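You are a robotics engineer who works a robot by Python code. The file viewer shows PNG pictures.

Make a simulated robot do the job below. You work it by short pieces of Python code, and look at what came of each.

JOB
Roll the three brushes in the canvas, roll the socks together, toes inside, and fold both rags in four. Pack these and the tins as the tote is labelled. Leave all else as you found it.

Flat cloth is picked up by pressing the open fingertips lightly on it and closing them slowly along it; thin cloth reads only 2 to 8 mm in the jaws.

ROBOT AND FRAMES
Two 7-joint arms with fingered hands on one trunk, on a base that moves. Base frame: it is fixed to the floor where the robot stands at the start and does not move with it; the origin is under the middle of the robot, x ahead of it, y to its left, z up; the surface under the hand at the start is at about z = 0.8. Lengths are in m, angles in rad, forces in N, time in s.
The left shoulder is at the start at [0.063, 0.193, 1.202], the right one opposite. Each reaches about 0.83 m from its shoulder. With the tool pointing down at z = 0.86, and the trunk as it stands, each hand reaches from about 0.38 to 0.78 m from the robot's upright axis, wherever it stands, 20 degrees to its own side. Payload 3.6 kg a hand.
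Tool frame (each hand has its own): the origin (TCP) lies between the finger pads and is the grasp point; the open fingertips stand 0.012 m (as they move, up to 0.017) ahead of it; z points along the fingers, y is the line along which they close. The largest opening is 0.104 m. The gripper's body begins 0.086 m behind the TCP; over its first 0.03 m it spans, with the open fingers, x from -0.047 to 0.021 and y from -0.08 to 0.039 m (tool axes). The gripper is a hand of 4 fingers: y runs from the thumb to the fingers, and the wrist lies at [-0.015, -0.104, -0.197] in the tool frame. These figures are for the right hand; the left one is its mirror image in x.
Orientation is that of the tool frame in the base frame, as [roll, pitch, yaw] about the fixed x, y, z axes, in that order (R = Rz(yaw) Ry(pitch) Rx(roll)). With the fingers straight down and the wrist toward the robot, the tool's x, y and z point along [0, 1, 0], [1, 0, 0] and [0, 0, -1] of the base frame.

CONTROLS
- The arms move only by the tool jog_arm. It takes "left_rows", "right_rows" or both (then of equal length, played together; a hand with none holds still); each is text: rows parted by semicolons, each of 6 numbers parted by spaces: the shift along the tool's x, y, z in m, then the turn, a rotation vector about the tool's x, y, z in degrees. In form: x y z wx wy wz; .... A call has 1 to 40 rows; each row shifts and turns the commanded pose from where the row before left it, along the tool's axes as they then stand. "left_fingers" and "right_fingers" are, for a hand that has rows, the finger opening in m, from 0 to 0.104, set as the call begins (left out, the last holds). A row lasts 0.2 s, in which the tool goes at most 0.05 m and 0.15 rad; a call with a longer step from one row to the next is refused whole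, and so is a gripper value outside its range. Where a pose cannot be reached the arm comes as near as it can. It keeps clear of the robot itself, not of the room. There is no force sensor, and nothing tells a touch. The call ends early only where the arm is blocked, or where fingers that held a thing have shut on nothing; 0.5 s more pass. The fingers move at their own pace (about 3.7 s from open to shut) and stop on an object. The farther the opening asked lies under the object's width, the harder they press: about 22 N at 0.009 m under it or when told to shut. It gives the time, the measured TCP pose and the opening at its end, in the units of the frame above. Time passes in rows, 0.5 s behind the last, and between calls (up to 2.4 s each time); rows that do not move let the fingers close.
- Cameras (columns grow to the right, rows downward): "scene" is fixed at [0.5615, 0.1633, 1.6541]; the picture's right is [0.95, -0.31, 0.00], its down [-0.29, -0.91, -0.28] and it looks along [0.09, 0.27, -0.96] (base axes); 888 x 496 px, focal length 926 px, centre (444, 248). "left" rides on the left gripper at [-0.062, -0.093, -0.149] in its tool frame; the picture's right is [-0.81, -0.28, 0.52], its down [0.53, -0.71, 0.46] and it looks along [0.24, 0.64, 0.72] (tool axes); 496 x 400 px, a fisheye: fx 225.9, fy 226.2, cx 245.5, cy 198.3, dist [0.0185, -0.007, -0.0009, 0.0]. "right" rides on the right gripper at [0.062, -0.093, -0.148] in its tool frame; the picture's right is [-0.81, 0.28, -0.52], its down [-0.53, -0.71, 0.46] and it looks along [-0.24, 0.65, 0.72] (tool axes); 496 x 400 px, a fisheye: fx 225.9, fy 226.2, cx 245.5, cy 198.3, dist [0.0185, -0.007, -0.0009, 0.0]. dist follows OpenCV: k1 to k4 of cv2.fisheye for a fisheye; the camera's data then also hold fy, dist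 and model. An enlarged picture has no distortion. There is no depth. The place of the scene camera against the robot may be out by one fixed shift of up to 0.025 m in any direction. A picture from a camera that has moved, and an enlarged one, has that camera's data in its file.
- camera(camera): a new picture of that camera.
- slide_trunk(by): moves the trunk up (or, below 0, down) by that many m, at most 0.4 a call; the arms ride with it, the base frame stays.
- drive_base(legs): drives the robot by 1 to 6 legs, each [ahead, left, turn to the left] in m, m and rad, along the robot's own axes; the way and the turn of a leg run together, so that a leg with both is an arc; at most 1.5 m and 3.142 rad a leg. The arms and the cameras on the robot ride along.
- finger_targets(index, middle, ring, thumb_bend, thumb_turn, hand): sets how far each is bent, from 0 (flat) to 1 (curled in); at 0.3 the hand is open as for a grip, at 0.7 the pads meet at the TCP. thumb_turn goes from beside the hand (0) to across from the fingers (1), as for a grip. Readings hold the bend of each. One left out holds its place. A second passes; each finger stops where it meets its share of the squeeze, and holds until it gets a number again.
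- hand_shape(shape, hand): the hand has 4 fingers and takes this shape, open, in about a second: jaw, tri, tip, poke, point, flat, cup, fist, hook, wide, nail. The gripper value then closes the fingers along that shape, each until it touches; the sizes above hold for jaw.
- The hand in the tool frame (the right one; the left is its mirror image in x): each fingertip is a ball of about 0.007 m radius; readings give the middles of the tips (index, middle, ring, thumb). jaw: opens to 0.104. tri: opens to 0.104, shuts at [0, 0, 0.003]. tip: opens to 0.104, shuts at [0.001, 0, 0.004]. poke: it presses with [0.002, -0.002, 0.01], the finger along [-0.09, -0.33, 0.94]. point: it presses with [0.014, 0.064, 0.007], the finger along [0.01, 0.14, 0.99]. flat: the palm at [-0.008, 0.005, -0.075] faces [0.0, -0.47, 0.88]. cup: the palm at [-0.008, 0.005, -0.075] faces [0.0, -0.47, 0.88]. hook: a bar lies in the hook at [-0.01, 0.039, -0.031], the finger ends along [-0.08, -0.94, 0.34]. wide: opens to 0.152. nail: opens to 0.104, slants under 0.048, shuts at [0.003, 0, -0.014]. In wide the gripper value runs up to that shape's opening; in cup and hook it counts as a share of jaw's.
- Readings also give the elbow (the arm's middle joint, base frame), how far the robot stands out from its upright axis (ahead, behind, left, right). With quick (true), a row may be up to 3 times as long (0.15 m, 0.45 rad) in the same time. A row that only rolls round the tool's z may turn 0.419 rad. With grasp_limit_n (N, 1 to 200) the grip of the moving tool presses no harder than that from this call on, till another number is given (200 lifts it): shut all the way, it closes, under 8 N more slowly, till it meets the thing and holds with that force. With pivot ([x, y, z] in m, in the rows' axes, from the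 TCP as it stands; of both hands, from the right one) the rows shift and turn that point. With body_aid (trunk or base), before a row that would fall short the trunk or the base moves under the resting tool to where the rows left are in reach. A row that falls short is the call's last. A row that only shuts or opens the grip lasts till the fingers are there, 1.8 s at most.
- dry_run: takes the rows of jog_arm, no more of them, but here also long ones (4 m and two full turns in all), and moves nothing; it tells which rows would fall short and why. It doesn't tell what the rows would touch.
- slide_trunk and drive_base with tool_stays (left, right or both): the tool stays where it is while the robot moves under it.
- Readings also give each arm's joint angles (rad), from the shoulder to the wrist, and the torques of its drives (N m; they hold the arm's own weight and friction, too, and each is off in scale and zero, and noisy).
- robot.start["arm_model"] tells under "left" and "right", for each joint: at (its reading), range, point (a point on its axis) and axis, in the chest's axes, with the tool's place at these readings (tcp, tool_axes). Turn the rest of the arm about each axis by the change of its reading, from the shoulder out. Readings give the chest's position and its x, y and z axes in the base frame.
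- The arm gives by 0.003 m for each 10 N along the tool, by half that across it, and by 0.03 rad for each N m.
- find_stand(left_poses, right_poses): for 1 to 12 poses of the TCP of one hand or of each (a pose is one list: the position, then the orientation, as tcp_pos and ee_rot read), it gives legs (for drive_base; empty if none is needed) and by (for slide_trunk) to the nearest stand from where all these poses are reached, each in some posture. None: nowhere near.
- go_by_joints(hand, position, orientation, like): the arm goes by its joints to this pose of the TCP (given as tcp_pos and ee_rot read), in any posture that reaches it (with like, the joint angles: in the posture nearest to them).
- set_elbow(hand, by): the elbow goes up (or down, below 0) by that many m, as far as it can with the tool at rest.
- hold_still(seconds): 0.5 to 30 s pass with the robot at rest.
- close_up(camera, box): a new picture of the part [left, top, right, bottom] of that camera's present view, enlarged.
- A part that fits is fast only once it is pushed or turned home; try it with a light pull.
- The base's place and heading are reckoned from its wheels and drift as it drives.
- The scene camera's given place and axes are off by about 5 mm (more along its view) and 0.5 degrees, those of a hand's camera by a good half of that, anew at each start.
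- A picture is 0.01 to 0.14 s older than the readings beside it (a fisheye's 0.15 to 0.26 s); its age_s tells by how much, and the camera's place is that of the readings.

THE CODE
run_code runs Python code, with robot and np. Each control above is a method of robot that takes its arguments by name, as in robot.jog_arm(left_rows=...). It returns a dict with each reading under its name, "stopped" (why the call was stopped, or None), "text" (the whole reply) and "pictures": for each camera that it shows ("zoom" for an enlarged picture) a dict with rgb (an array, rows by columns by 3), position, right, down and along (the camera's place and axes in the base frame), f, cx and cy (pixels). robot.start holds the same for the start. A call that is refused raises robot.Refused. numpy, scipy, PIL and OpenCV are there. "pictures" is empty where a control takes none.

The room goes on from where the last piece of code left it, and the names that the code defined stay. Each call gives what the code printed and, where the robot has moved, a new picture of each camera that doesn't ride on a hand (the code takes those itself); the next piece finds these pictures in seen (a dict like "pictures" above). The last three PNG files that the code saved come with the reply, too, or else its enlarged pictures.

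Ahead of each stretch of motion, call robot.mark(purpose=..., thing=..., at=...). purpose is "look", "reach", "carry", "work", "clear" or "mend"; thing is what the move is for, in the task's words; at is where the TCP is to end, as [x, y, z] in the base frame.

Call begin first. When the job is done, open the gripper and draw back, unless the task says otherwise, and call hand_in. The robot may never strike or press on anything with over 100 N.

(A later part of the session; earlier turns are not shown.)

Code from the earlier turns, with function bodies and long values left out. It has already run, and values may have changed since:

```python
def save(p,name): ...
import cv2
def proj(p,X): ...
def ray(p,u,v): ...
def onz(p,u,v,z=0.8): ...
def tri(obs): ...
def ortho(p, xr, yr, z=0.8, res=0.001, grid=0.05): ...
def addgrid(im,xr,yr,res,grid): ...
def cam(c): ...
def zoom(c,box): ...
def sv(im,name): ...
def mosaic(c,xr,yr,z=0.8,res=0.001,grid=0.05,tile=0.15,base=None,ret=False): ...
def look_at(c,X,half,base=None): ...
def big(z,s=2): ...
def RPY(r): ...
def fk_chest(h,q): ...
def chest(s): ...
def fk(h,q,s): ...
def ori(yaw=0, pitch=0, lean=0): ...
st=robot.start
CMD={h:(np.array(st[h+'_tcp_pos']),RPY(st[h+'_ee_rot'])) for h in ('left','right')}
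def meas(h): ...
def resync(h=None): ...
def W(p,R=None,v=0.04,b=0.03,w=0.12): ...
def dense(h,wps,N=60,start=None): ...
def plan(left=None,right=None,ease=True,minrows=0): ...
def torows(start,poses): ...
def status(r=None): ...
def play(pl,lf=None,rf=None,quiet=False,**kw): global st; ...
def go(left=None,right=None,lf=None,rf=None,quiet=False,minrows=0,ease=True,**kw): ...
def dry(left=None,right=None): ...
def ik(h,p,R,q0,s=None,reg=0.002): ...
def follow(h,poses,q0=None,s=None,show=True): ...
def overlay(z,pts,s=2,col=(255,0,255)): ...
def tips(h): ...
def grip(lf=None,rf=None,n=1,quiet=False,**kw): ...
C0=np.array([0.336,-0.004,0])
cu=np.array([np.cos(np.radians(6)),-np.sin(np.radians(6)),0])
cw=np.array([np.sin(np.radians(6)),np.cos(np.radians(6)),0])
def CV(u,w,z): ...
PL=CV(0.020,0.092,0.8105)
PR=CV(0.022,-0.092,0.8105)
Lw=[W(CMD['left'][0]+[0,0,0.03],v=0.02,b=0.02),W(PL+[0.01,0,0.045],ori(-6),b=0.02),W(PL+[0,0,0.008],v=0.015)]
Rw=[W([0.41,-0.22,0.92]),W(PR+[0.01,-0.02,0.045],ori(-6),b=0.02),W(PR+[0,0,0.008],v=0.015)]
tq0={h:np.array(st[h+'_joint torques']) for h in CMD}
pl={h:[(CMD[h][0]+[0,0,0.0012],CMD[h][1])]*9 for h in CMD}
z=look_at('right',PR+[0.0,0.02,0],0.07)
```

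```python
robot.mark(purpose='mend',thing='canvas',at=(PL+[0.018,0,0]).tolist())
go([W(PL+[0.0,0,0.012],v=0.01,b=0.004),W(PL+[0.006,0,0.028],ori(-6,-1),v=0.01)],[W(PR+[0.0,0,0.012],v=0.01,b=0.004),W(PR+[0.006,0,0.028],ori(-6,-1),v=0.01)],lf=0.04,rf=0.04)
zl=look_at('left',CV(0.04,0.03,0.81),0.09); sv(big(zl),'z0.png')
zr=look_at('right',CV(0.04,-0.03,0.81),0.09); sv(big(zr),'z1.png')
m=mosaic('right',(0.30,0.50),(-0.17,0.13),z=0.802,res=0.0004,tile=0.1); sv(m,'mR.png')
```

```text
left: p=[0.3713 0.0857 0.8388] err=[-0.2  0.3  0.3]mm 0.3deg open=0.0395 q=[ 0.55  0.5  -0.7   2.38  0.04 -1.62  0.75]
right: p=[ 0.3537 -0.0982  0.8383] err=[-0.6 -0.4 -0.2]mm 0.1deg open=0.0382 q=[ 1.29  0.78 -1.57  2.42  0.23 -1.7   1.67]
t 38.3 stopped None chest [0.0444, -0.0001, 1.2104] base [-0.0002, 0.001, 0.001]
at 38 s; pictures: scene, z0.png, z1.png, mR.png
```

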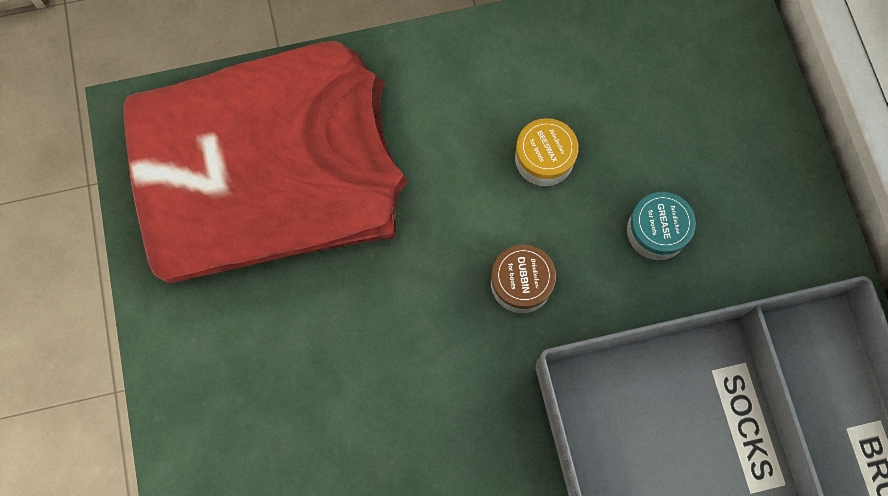

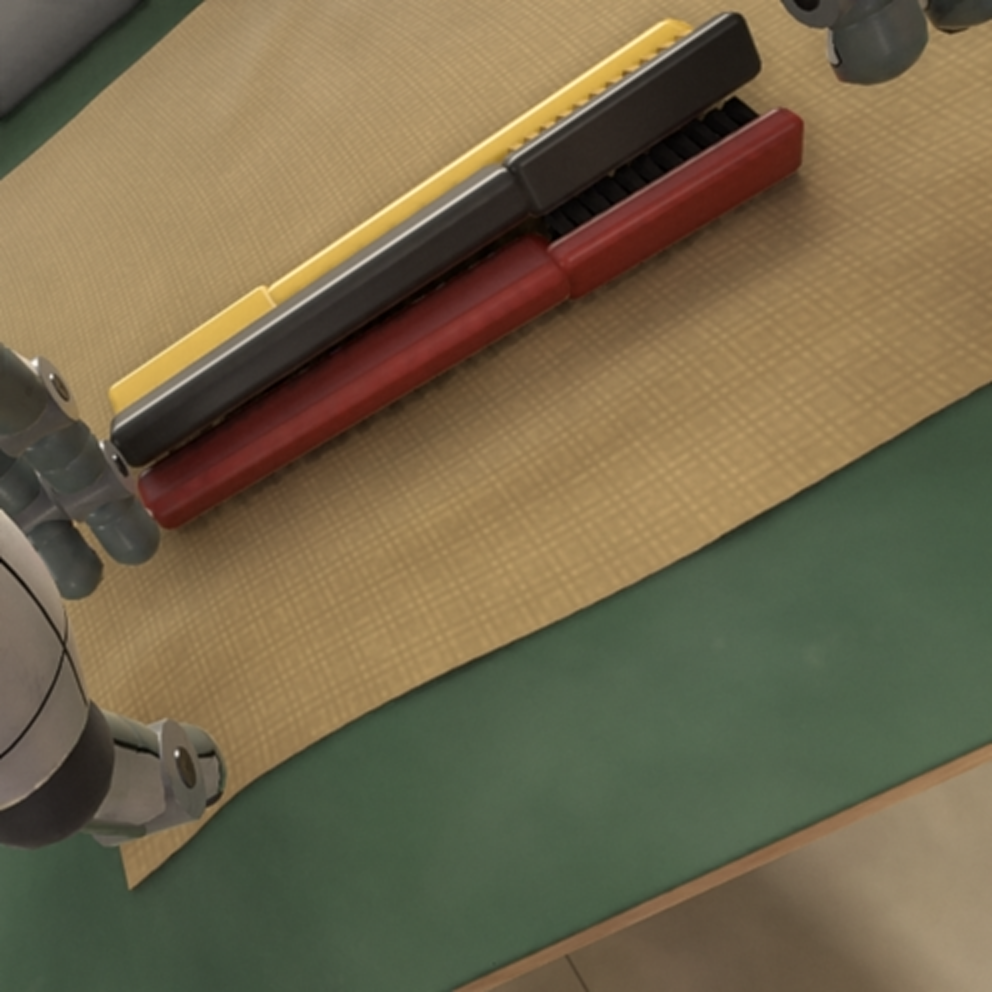

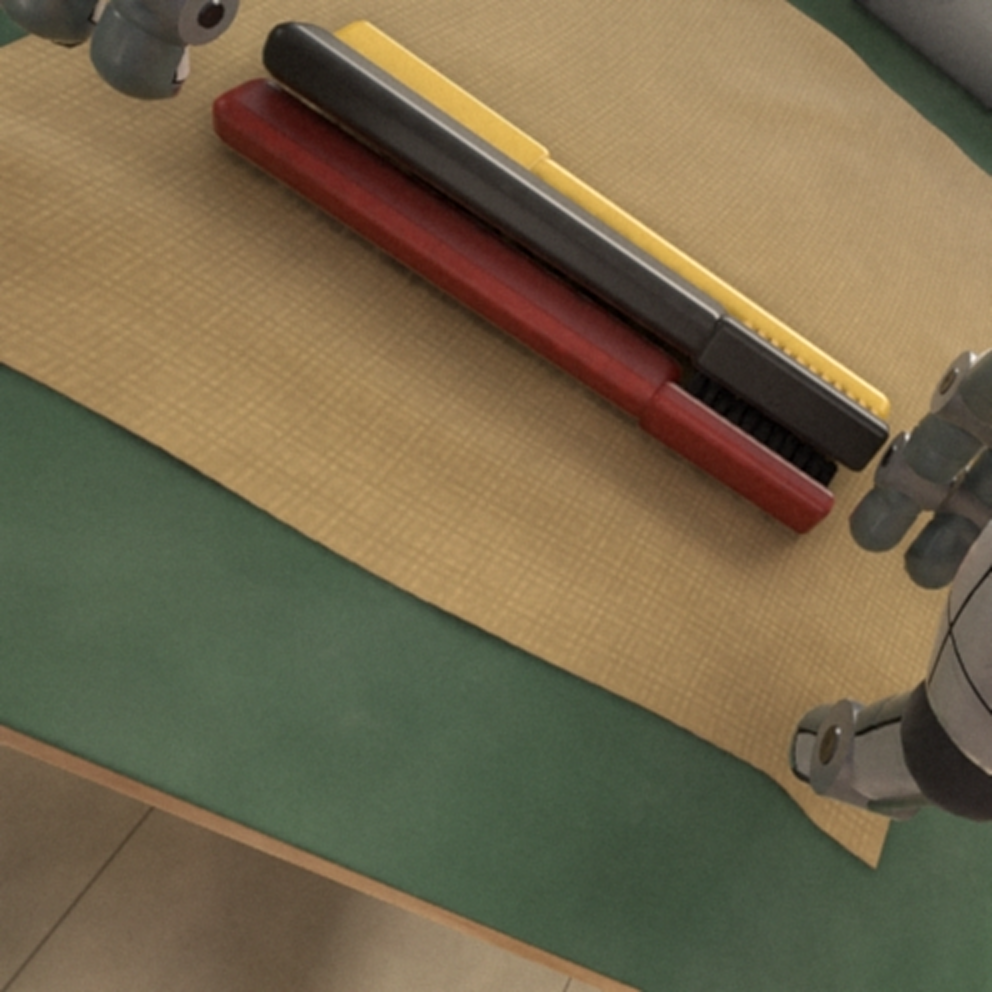

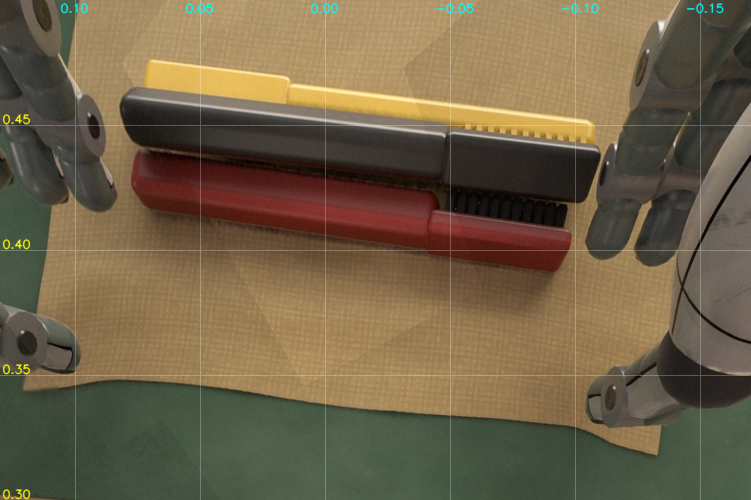

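```python
PL=CV(0.0305,0.098,0.811); PR=CV(0.0325,-0.098,0.811)
robot.mark(purpose='reach',thing='canvas',at=PL.tolist())
go([W(PL+[0,0,0.01],ori(-6,-0.5),v=0.015,b=0.005),W(PL,v=0.006)],[W(PR+[0,0,0.01],ori(-6,-0.5),v=0.015,b=0.005),W(PR,v=0.006)])
print(tips('left').round(4),tips('right').round(4))
def slide(hs,d,n):
    return {h:[(CMD[h][0]+np.array(d[h] if isinstance(d,dict) else d)*(i+1)/n,CMD[h][1]) for i in range(n)] for h in hs}
play(slide(CMD,0.005*cu,3),0.024,0.024,grasp_limit_n=6)
print(tips('left').round(4),tips('right').round(4))
z=look_at('left',PL+[0.0,-0.02,0],0.07); sv(big(z),'z0.png')
z=look_at('right',PR+[0.0,0.02,0],0.07); sv(big(z),'z1.png')
```

```text
left: p=[0.3768 0.0903 0.8128] err=[0.2 0.  1.8]mm 0.4deg open=0.0397 q=[ 0.5   0.52 -0.7   2.31  0.02 -1.5   0.76]
right: p=[ 0.3581 -0.1052  0.8125] err=[ 0.  -0.3  1.5]mm 0.1deg open=0.0384 q=[ 1.24  0.8  -1.59  2.36  0.16 -1.62  1.67]
t 39.6 stopped None chest [0.044, -0.0, 1.2105] base [-0.0002, 0.001, 0.001]
[[0.4023 0.0811 0.8091]
 [0.4051 0.0983 0.809 ]
 [0.4078 0.1138 0.8127]
 [0.3486 0.0928 0.8096]] [[ 0.3858 -0.1017  0.8072]
 [ 0.3828 -0.1187  0.8079]
 [ 0.3822 -0.1353  0.8125]
 [ 0.33   -0.1023  0.8098]]
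left: p=[0.3818 0.0895 0.8124] err=[ 0.3 -0.3  1.4]mm 0.4deg open=0.0252 q=[ 0.52  0.53 -0.71  2.3   0.03 -1.5   0.77]
right: p=[ 0.3633 -0.106   0.8118] err=[ 0.2 -0.6  0.8]mm 0.0deg open=0.0256 q=[ 1.25  0.8  -1.58  2.35  0.17 -1.61  1.66]
t 40.8 stopped None chest [0.0447, -0.0, 1.21] base [-0.0002, 0.001, 0.001]
[[0.3992 0.0804 0.8087]
 [0.402  0.0989 0.809 ]
 [0.4021 0.1143 0.8129]
 [0.368  0.0897 0.8109]] [[ 0.3809 -0.1014  0.8086]
 [ 0.3811 -0.119   0.8084]
 [ 0.3765 -0.1345  0.812 ]
 [ 0.3506 -0.1032  0.8109]]
at 41 s; pictures: scene, z0.png, z1.png
```

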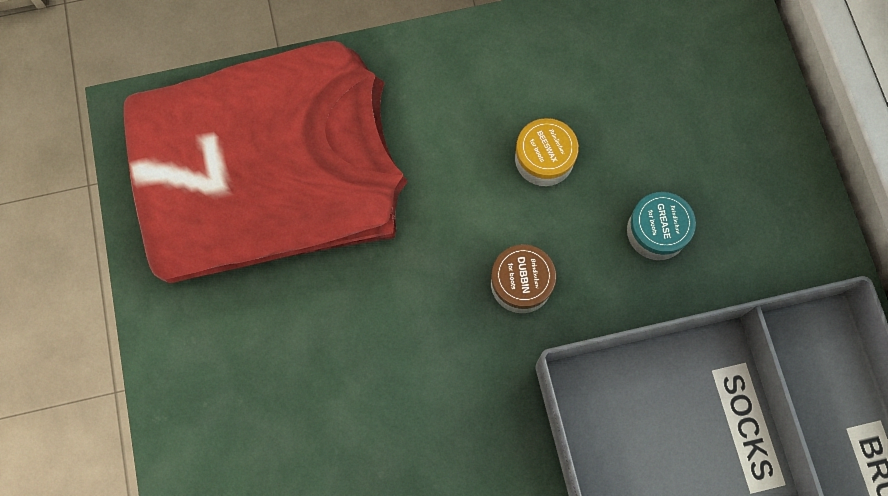

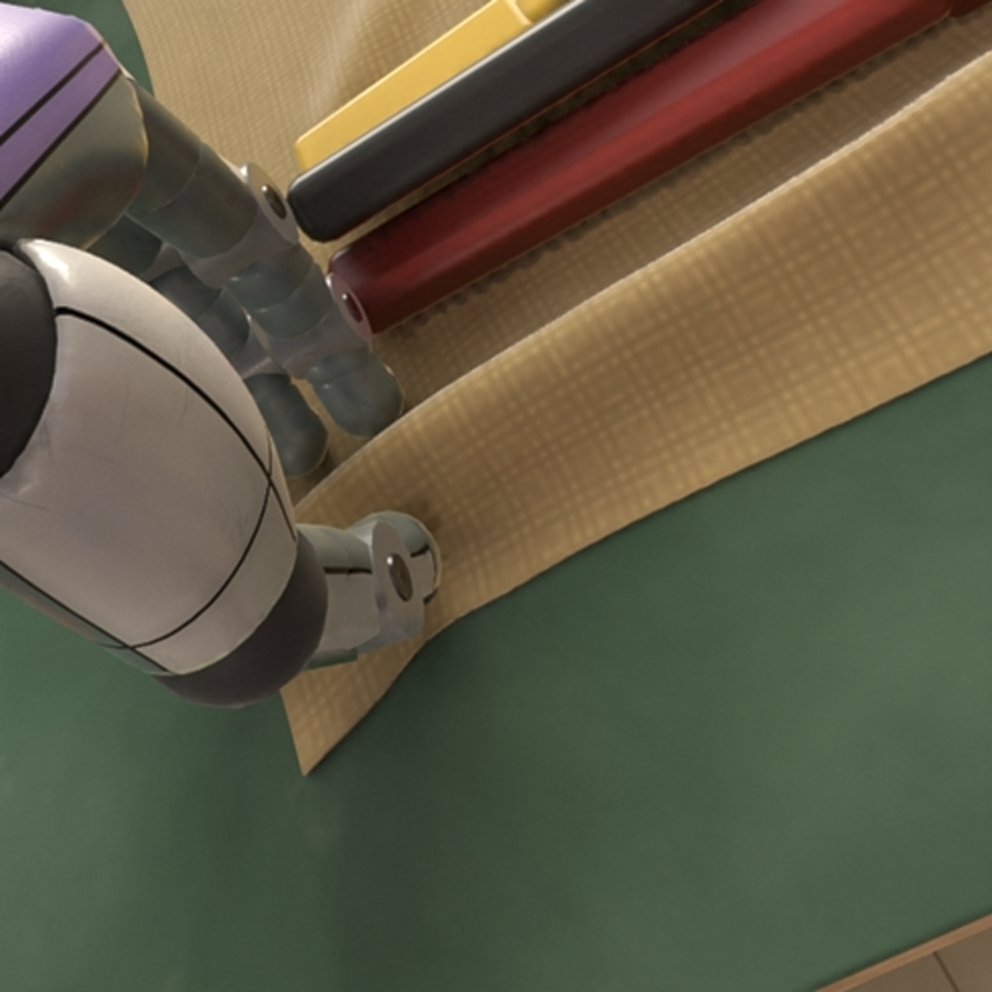

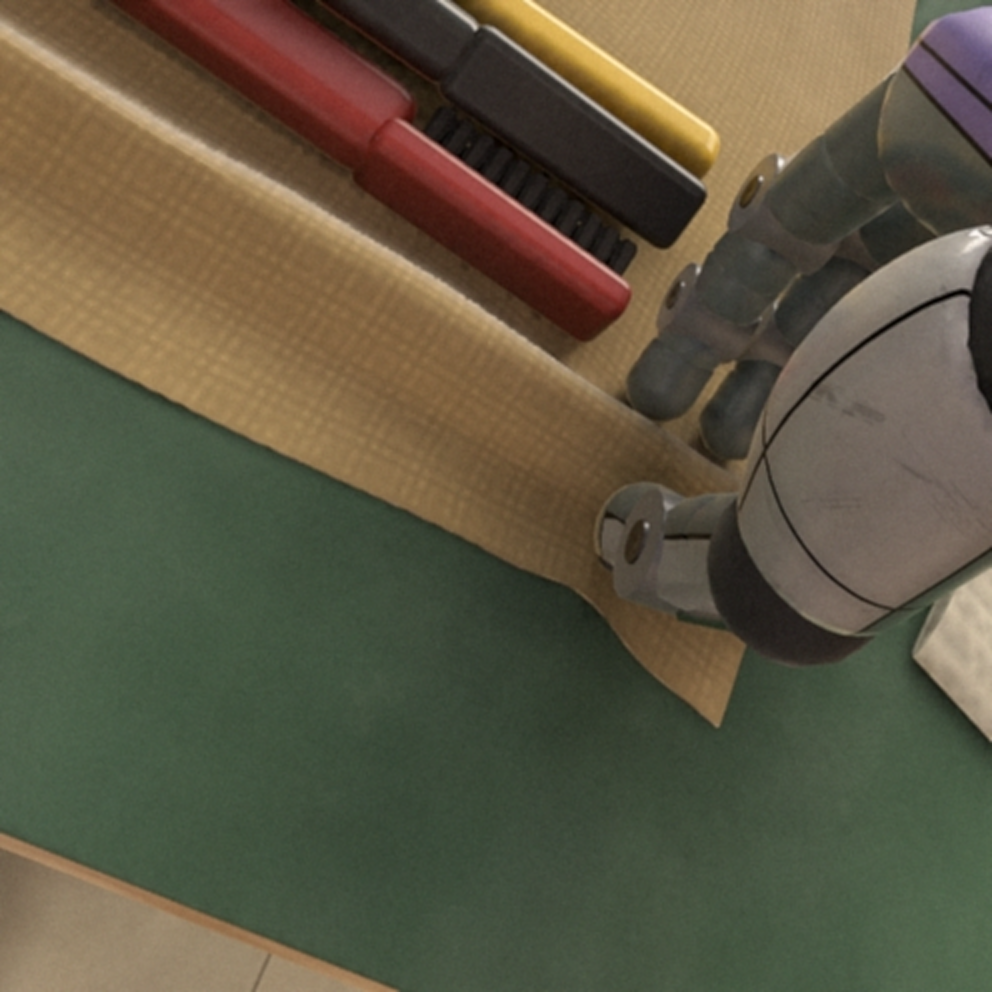

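```python
go([W(CMD['left'][0]+0.004*cu,ori(-6,2))],[W(CMD['right'][0]+0.004*cu,ori(-6,2))],lf=0.0,rf=0.0,minrows=8,grasp_limit_n=15)
print(st['left_fingertips'],st['right_fingertips'])
z=look_at('left',PL+[0.0,-0.02,0],0.07); sv(big(z),'z0.png')
z=look_at('right',PR+[0.0,0.02,0],0.07); sv(big(z),'z1.png')
```

```text
left: p=[0.3851 0.0899 0.8121] err=[-0.4  0.6  1.1]mm 0.3deg open=0.0076 q=[ 0.51  0.53 -0.71  2.3  -0.01 -1.46  0.78]
right: p=[ 0.3667 -0.1061  0.8118] err=[-0.3 -0.3  0.8]mm 0.2deg open=0.0086 q=[ 1.24  0.8  -1.6   2.35  0.1  -1.61  1.67]
t 43.5 stopped None chest [0.0445, -0.0, 1.21] base [-0.0002, 0.001, 0.001]
[[-0.0062, 0.0108, 0.0028], [0.0103, 0.0084, 0.0023], [0.0261, 0.0071, 0.0], [-0.001, -0.0006, -0.0008]] [[0.0053, 0.0106, 0.0031], [-0.0108, 0.0067, 0.0022], [-0.0271, 0.0061, 0.0001], [0.0014, -0.0013, -0.0004]]
at 43 s; pictures: scene, z0.png, z1.png
```

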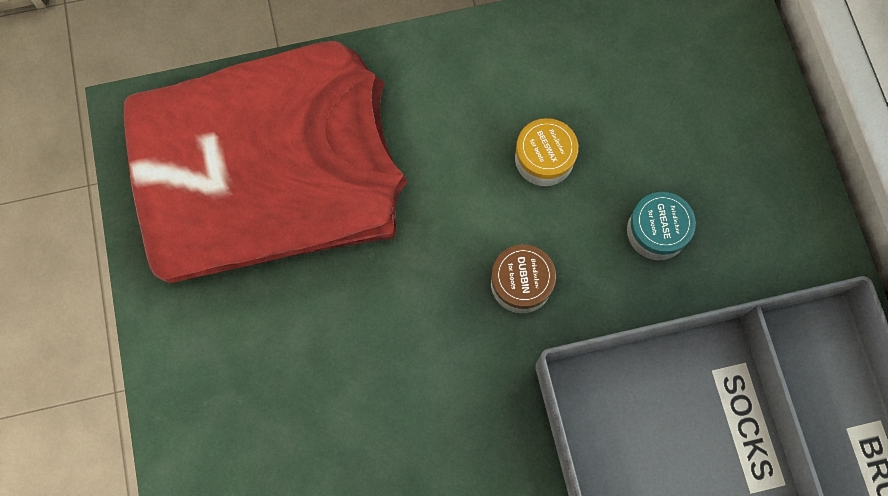

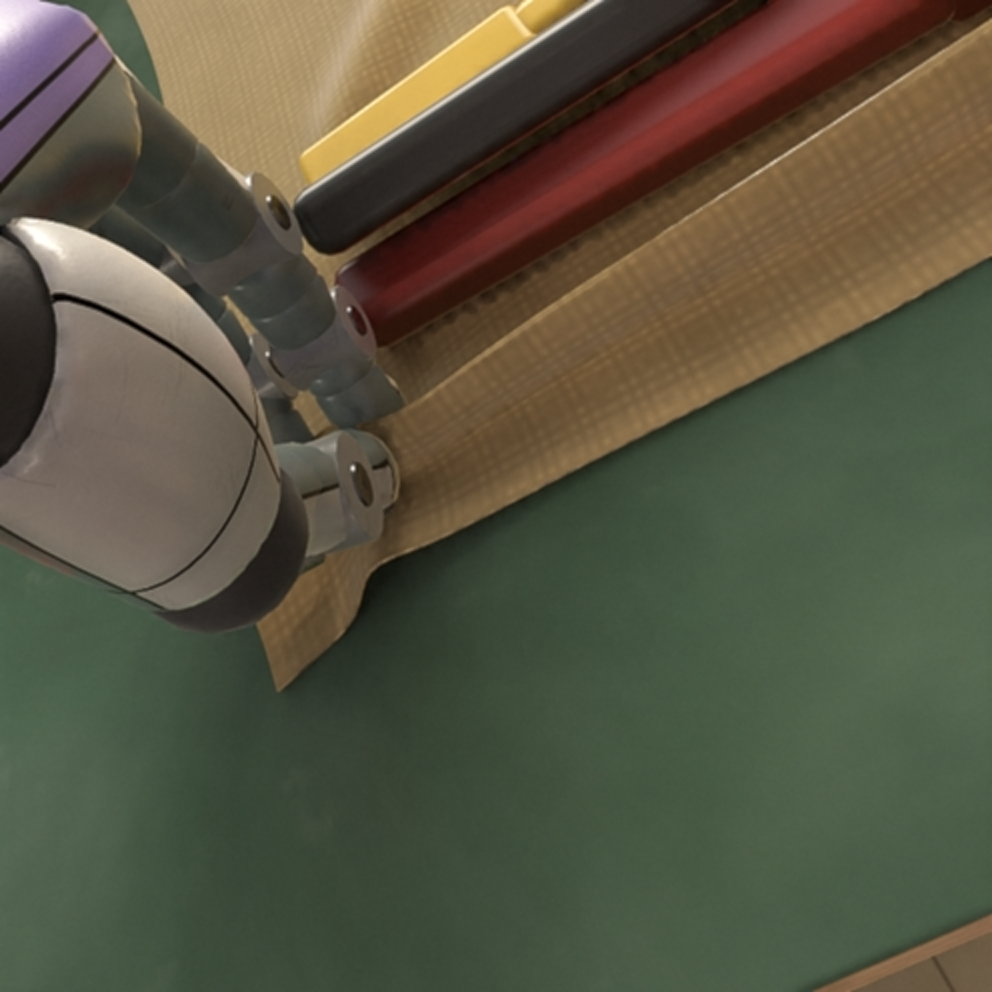

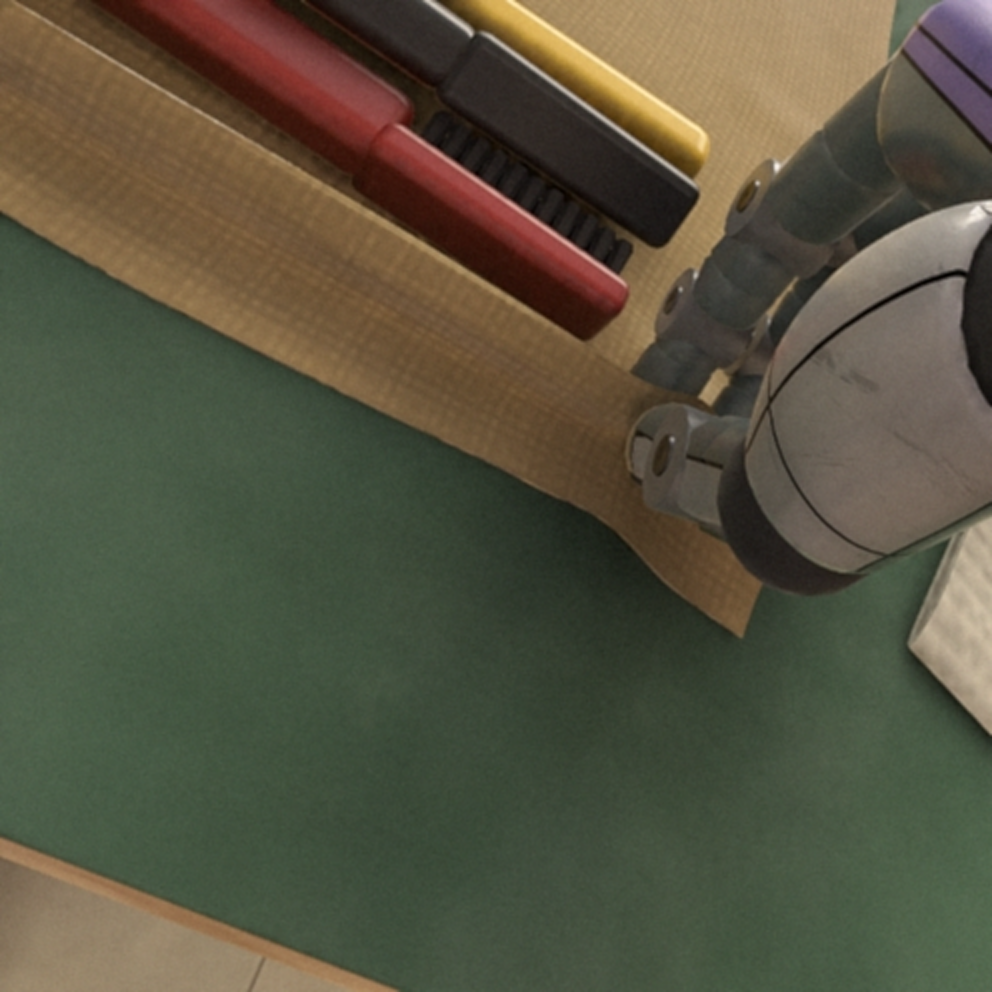

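```python
def toCV(p): d=np.array(p)-C0; return np.array([d@cu,d@cw,p[2]])
print(toCV(CMD['left'][0]),toCV(CMD['right'][0]))
def both(pts,wl=0.098,wr=-0.098,yaw=-6,**kw):
    L=[W(CV(u,wl,z),ori(yaw,th),**kw) for u,z,th in pts]; R=[W(CV(u,wr,z),ori(yaw,th),**kw) for u,z,th in pts]
    return L,R
L,R=both([(0.048,0.835,-3),(0.075,0.857,-15),(0.105,0.862,-25),(0.132,0.856,-35)],v=0.012,b=0.015)
robot.mark(purpose='work',thing='canvas',at=L[-1]['p'].tolist())
dry(L,R)
go(L,R)
print(st['left_fingertips'],st['right_fingertips'])
z=look_at('left',CV(0.11,0.03,0.83),0.11); sv(big(z),'z0.png')
z=look_at('right',CV(0.11,-0.03,0.83),0.11); sv(big(z),'z1.png')
```

```text
[0.0395 0.098  0.811 ] [ 0.0415 -0.098   0.811 ]
every row is in reach
left fingertips at the last pose, as now bent (base frame): [[0.484, 0.073, 0.848], [0.484, 0.09, 0.85], [0.486, 0.106, 0.853], [0.477, 0.079, 0.858]]
right fingertips at the last pose, as now bent (base frame): [[0.464, -0.111, 0.848], [0.46, -0.127, 0.85], [0.459, -0.143, 0.853], [0.456, -0.114, 0.858]]
left: p=[0.4771 0.0794 0.8569] err=[-0.4 -0.3  0.9]mm 0.2deg open=0.0073 q=[ 1.19  0.28 -0.71  1.54  0.68 -1.91  0.61]
right: p=[ 0.4572 -0.1149  0.8565] err=[0.2 0.4 0.5]mm 0.1deg open=0.008 q=[ 1.54  0.65 -1.32  1.69  1.17 -1.55  1.09]
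t 46.3 stopped None chest [0.0442, -0.0001, 1.2109] base [-0.0002, 0.001, 0.001]
[[-0.0061, 0.0099, 0.0023], [0.0103, 0.0084, 0.0023], [0.0262, 0.0058, 0.0001], [-0.001, -0.0006, -0.0008]] [[0.0053, 0.0106, 0.0031], [-0.0111, 0.0083, 0.0027], [-0.0271, 0.0061, 0.0001], [0.0008, -0.0002, -0.0015]]
at 47 s; pictures: scene, z0.png, z1.png
```

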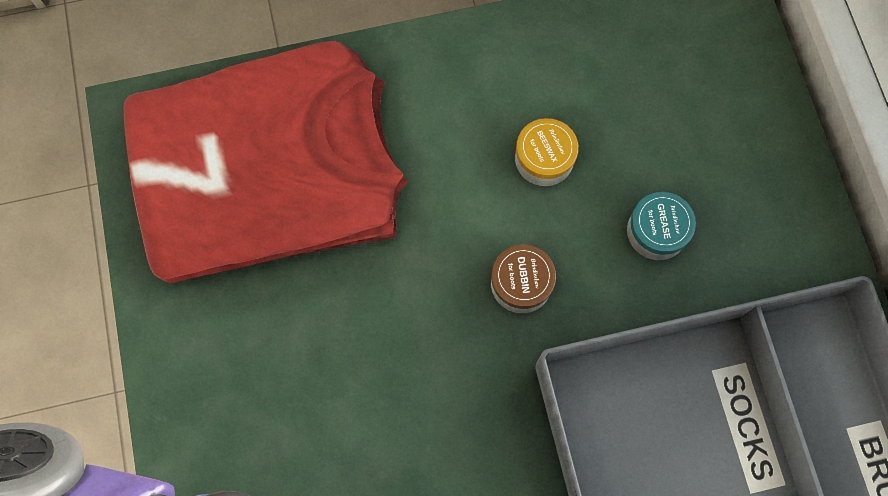

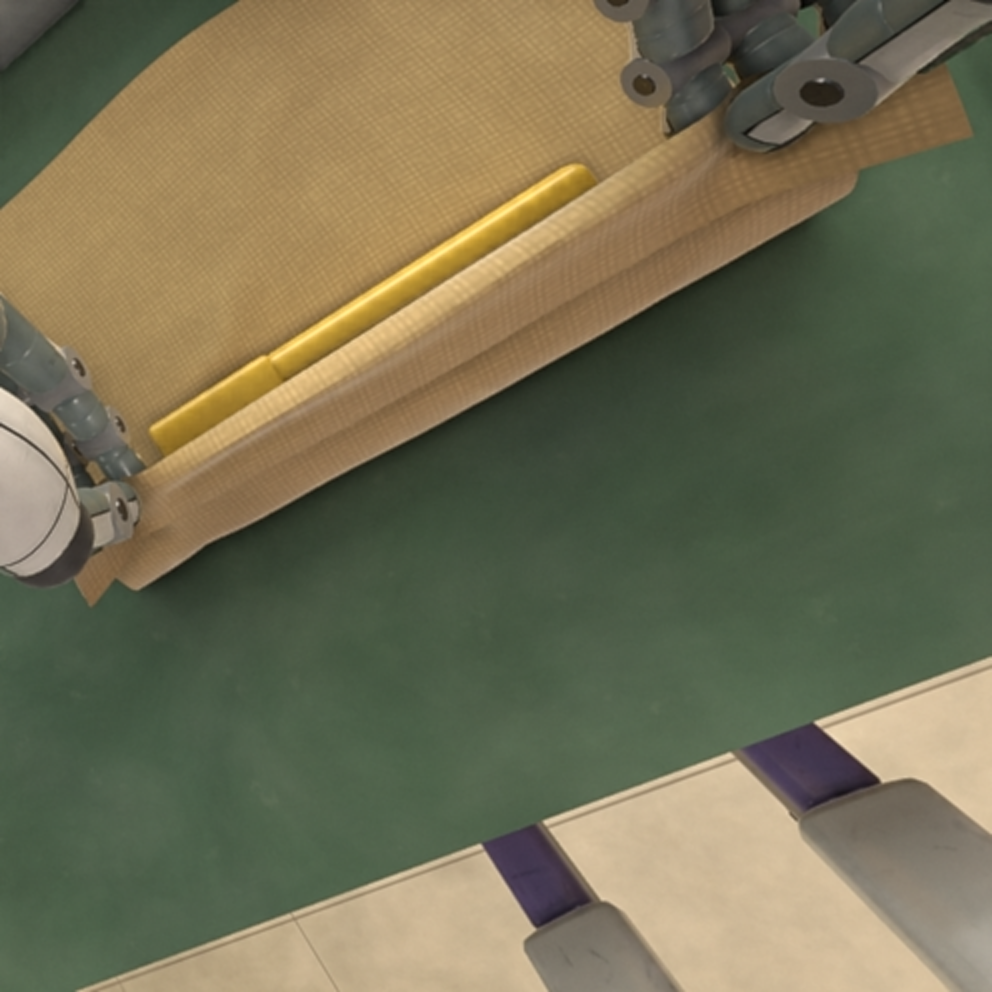

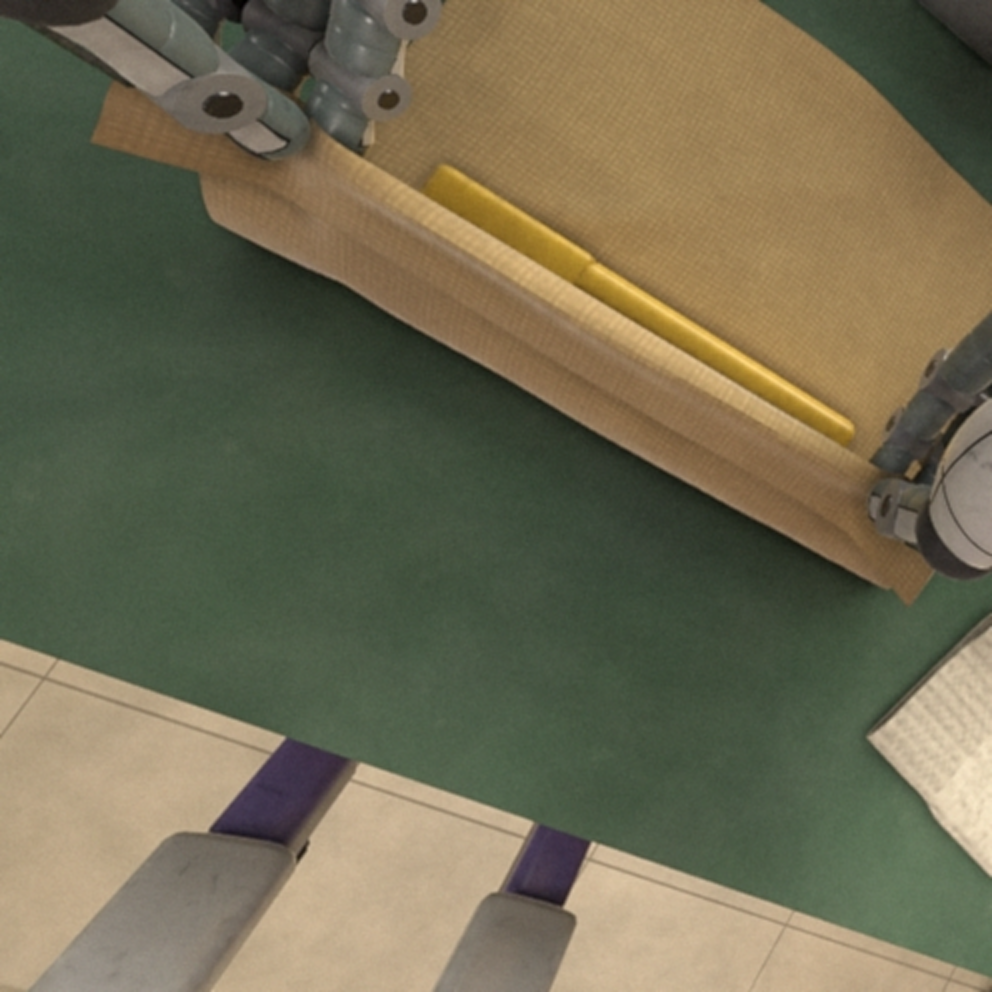

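```python
zl=look_at('left',CV(0.11,0.03,0.83),0.11); zr=z
print('yellow joint',toCV(tri([(zl,272/2,366/2),(zr,586/2,268/2)])[0]), toCV(onz(zl,578/2,175/2,0.815)), toCV(onz(zr,436/2,180/2,0.815)))
print('L corner',toCV(tri([(zl,91/2,606/2),(zr,93/2,141/2)])[0]),'R corner',toCV(tri([(zl,972/2,135/2),(zr,910/2,603/2)])[0]))
print('near fold',toCV(onz(zl,520/2,372/2,0.815)),toCV(onz(zr,570/2,420/2,0.815)))
m=mosaic('right',(0.40,0.68),(-0.20,0.16),z=0.802,res=0.0004,tile=0.14); sv(m,'mR.png')
```

```text
yellow joint [0.14500047 0.03074938 0.80364394] [ 0.14360939 -0.0822156   0.815     ] [0.14447808 0.07890062 0.815     ]
L corner [0.10383083 0.13457946 0.83450799] R corner [ 0.10462609 -0.12738474  0.85228248]
near fold [ 0.0978828 -0.0350682  0.815    ] [0.09770193 0.00338306 0.815     ]
at 48 s; pictures: mR.png
```

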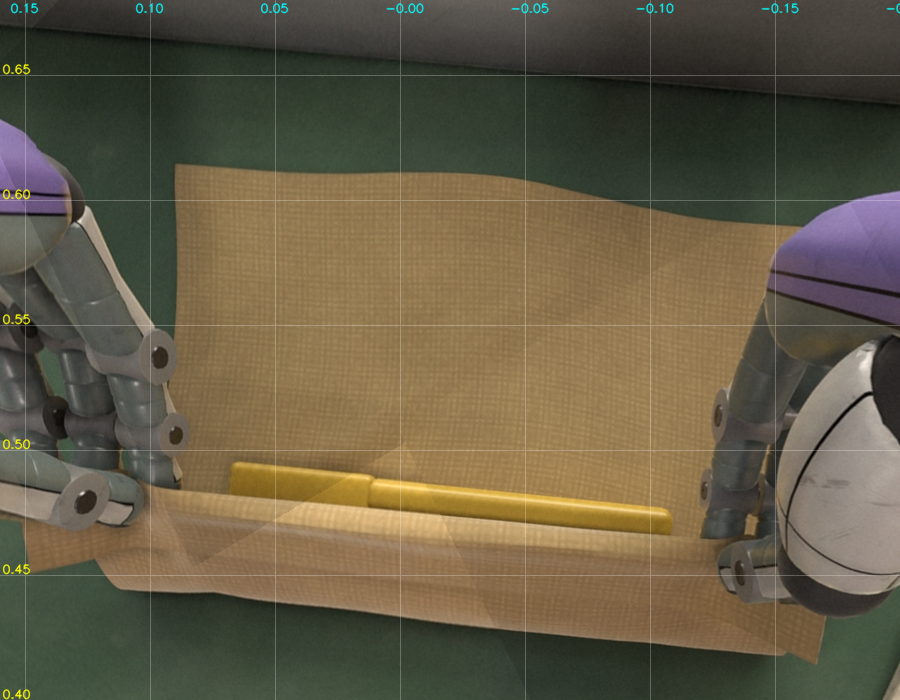

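```python
L,R=both([(0.143,0.841,-30)],v=0.01)
go(L,R,quiet=True)
L,R=both([(0.146,0.841,-15)],v=0.01)
go(L,R,lf=0.075,rf=0.075,minrows=10,quiet=True)
z=look_at('left',CV(0.14,0.03,0.83),0.11); sv(big(z),'z0.png')
z=look_at('right',CV(0.14,-0.03,0.83),0.11); sv(big(z),'z1.png')
status()
```

```text
left: p=[0.4915 0.0783 0.8413] err=[0.1 0.1 0.3]mm 0.2deg open=0.0731 q=[ 1.04  0.39 -0.74  1.81  0.47 -1.66  0.68]
right: p=[ 0.4708 -0.1167  0.8412] err=[-0.2  0.   0.2]mm 0.2deg open=0.0741 q=[ 1.47  0.73 -1.37  1.93  0.77 -1.44  1.29]
t 51.2 stopped None chest [0.0444, -0.0, 1.2109] base [-0.0002, 0.001, 0.001]
at 51 s; pictures: scene, z0.png, z1.png
```

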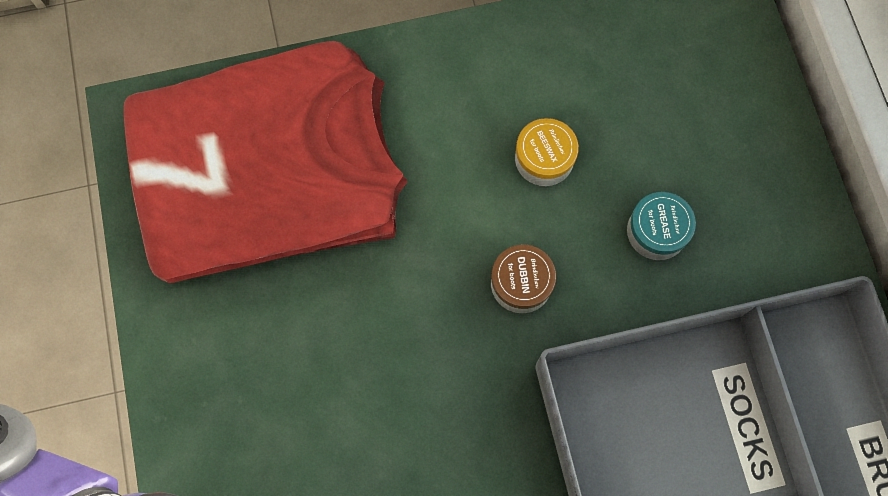

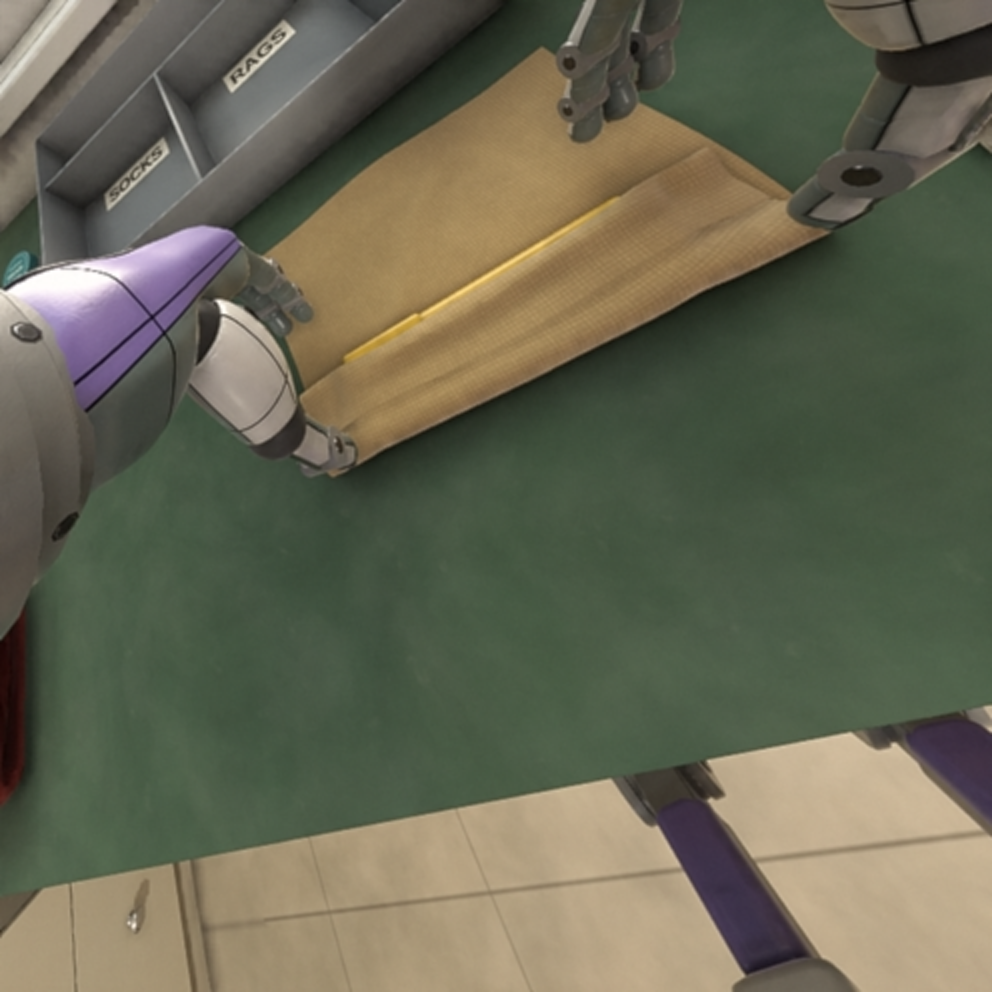

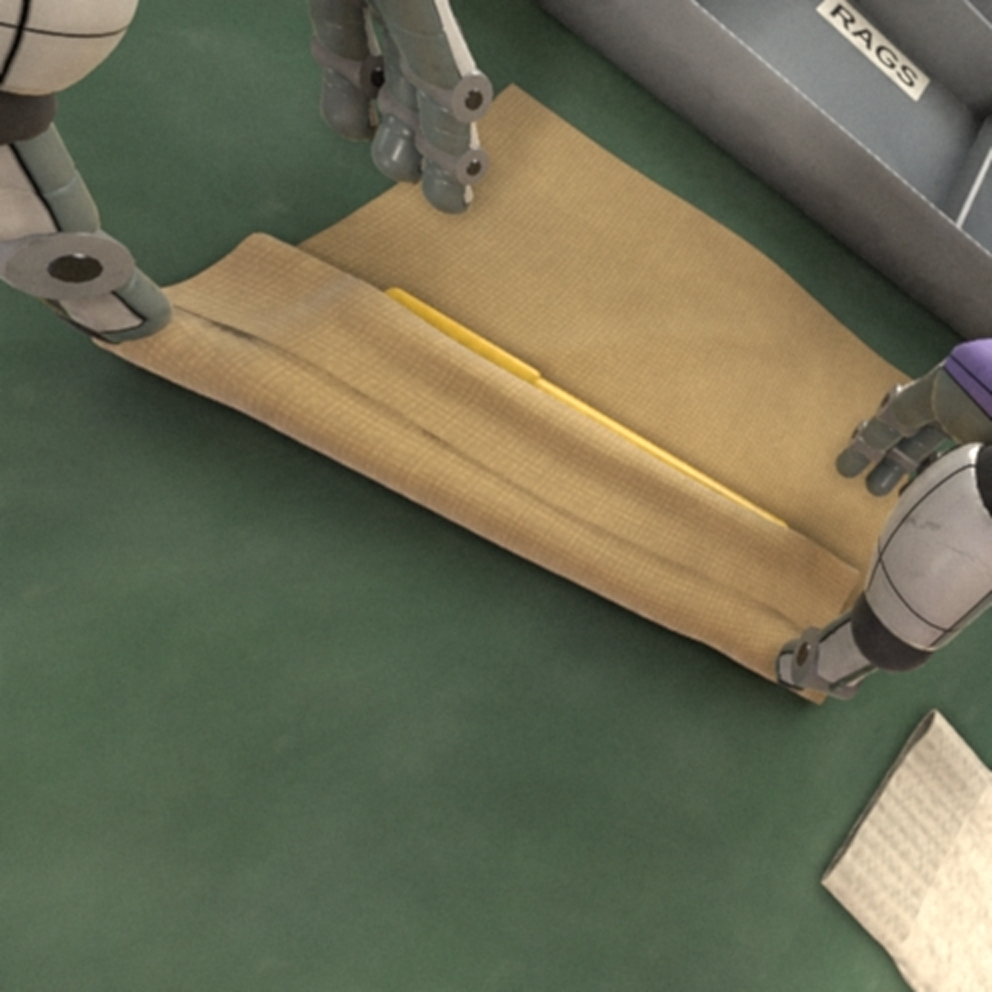

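```python
def mosaicF(c,O,eu,ur,wr,z,res=0.0004,tile=0.12,grid=0.02):
    # top view in a turned frame: up = eu, left = ew
    eu=np.array(eu,float); ew=np.array([-eu[1],eu[0],0]); O=np.array([O[0],O[1],0.])
    p=cam(c); us=np.arange(ur[1],ur[0],-res); ws=np.arange(wr[1],wr[0],-res)
    U,Wd=np.meshgrid(us,ws,indexing='ij'); P=O+U[...,None]*eu+Wd[...,None]*ew+np.array([0,0,z])
    uv=proj(p,P).astype(np.float32); out=cv2.remap(p['rgb'],uv[...,0],uv[...,1],cv2.INTER_CUBIC); best=np.zeros(U.shape)
    H,Wi=p['rgb'].shape[:2]
    for u0 in np.arange(ur[0],ur[1]-1e-6,tile):
        for w0 in np.arange(wr[0],wr[1]-1e-6,tile):
            cs=np.array([O+(u0+a)*eu+(w0+b)*ew+[0,0,z] for a in (0,tile/2,tile) for b in (0,tile/2,tile)])
            uv=proj(p,cs); ok=uv[:,0]>-900
            if ok.sum()<2: continue
            uv=uv[ok]; l,t=uv.min(0)-2; r,b=uv.max(0)+2
            l=max(l,0);t=max(t,0);r=min(r,Wi);b=min(b,H)
            if r-l<8 or b-t<8: continue
            try: q=zoom(c,[l,t,r,b])
            except Exception as e: continue
            w=proj(q,P).astype(np.float32); h,ww=q['rgb'].shape[:2]
            m=(w[...,0]>1)&(w[...,0]<ww-2)&(w[...,1]>1)&(w[...,1]<h-2)&(best<q['f'])
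            im=cv2.remap(q['rgb'],w[...,0],w[...,1],cv2.INTER_CUBIC); out[m]=im[m]; best[m]=q['f']
    return addgrid(out,ur,wr,res,grid) if grid else out
a=mosaicF('left',C0,cu,(0.07,0.19),(-0.16,0.16),0.824,res=0.0003); b=mosaicF('right',C0,cu,(0.07,0.19),(-0.16,0.16),0.824,res=0.0003)
sv(np.vstack([a,b]),'m.png')
z=look_at('left',CV(0.125,-0.11,0.82),0.04); sv(big(z),'z0.png')
z=look_at('right',CV(0.125,0.11,0.82),0.04); sv(big(z),'z1.png')
```

```text
at 51 s; pictures: m.png, z0.png, z1.png
```

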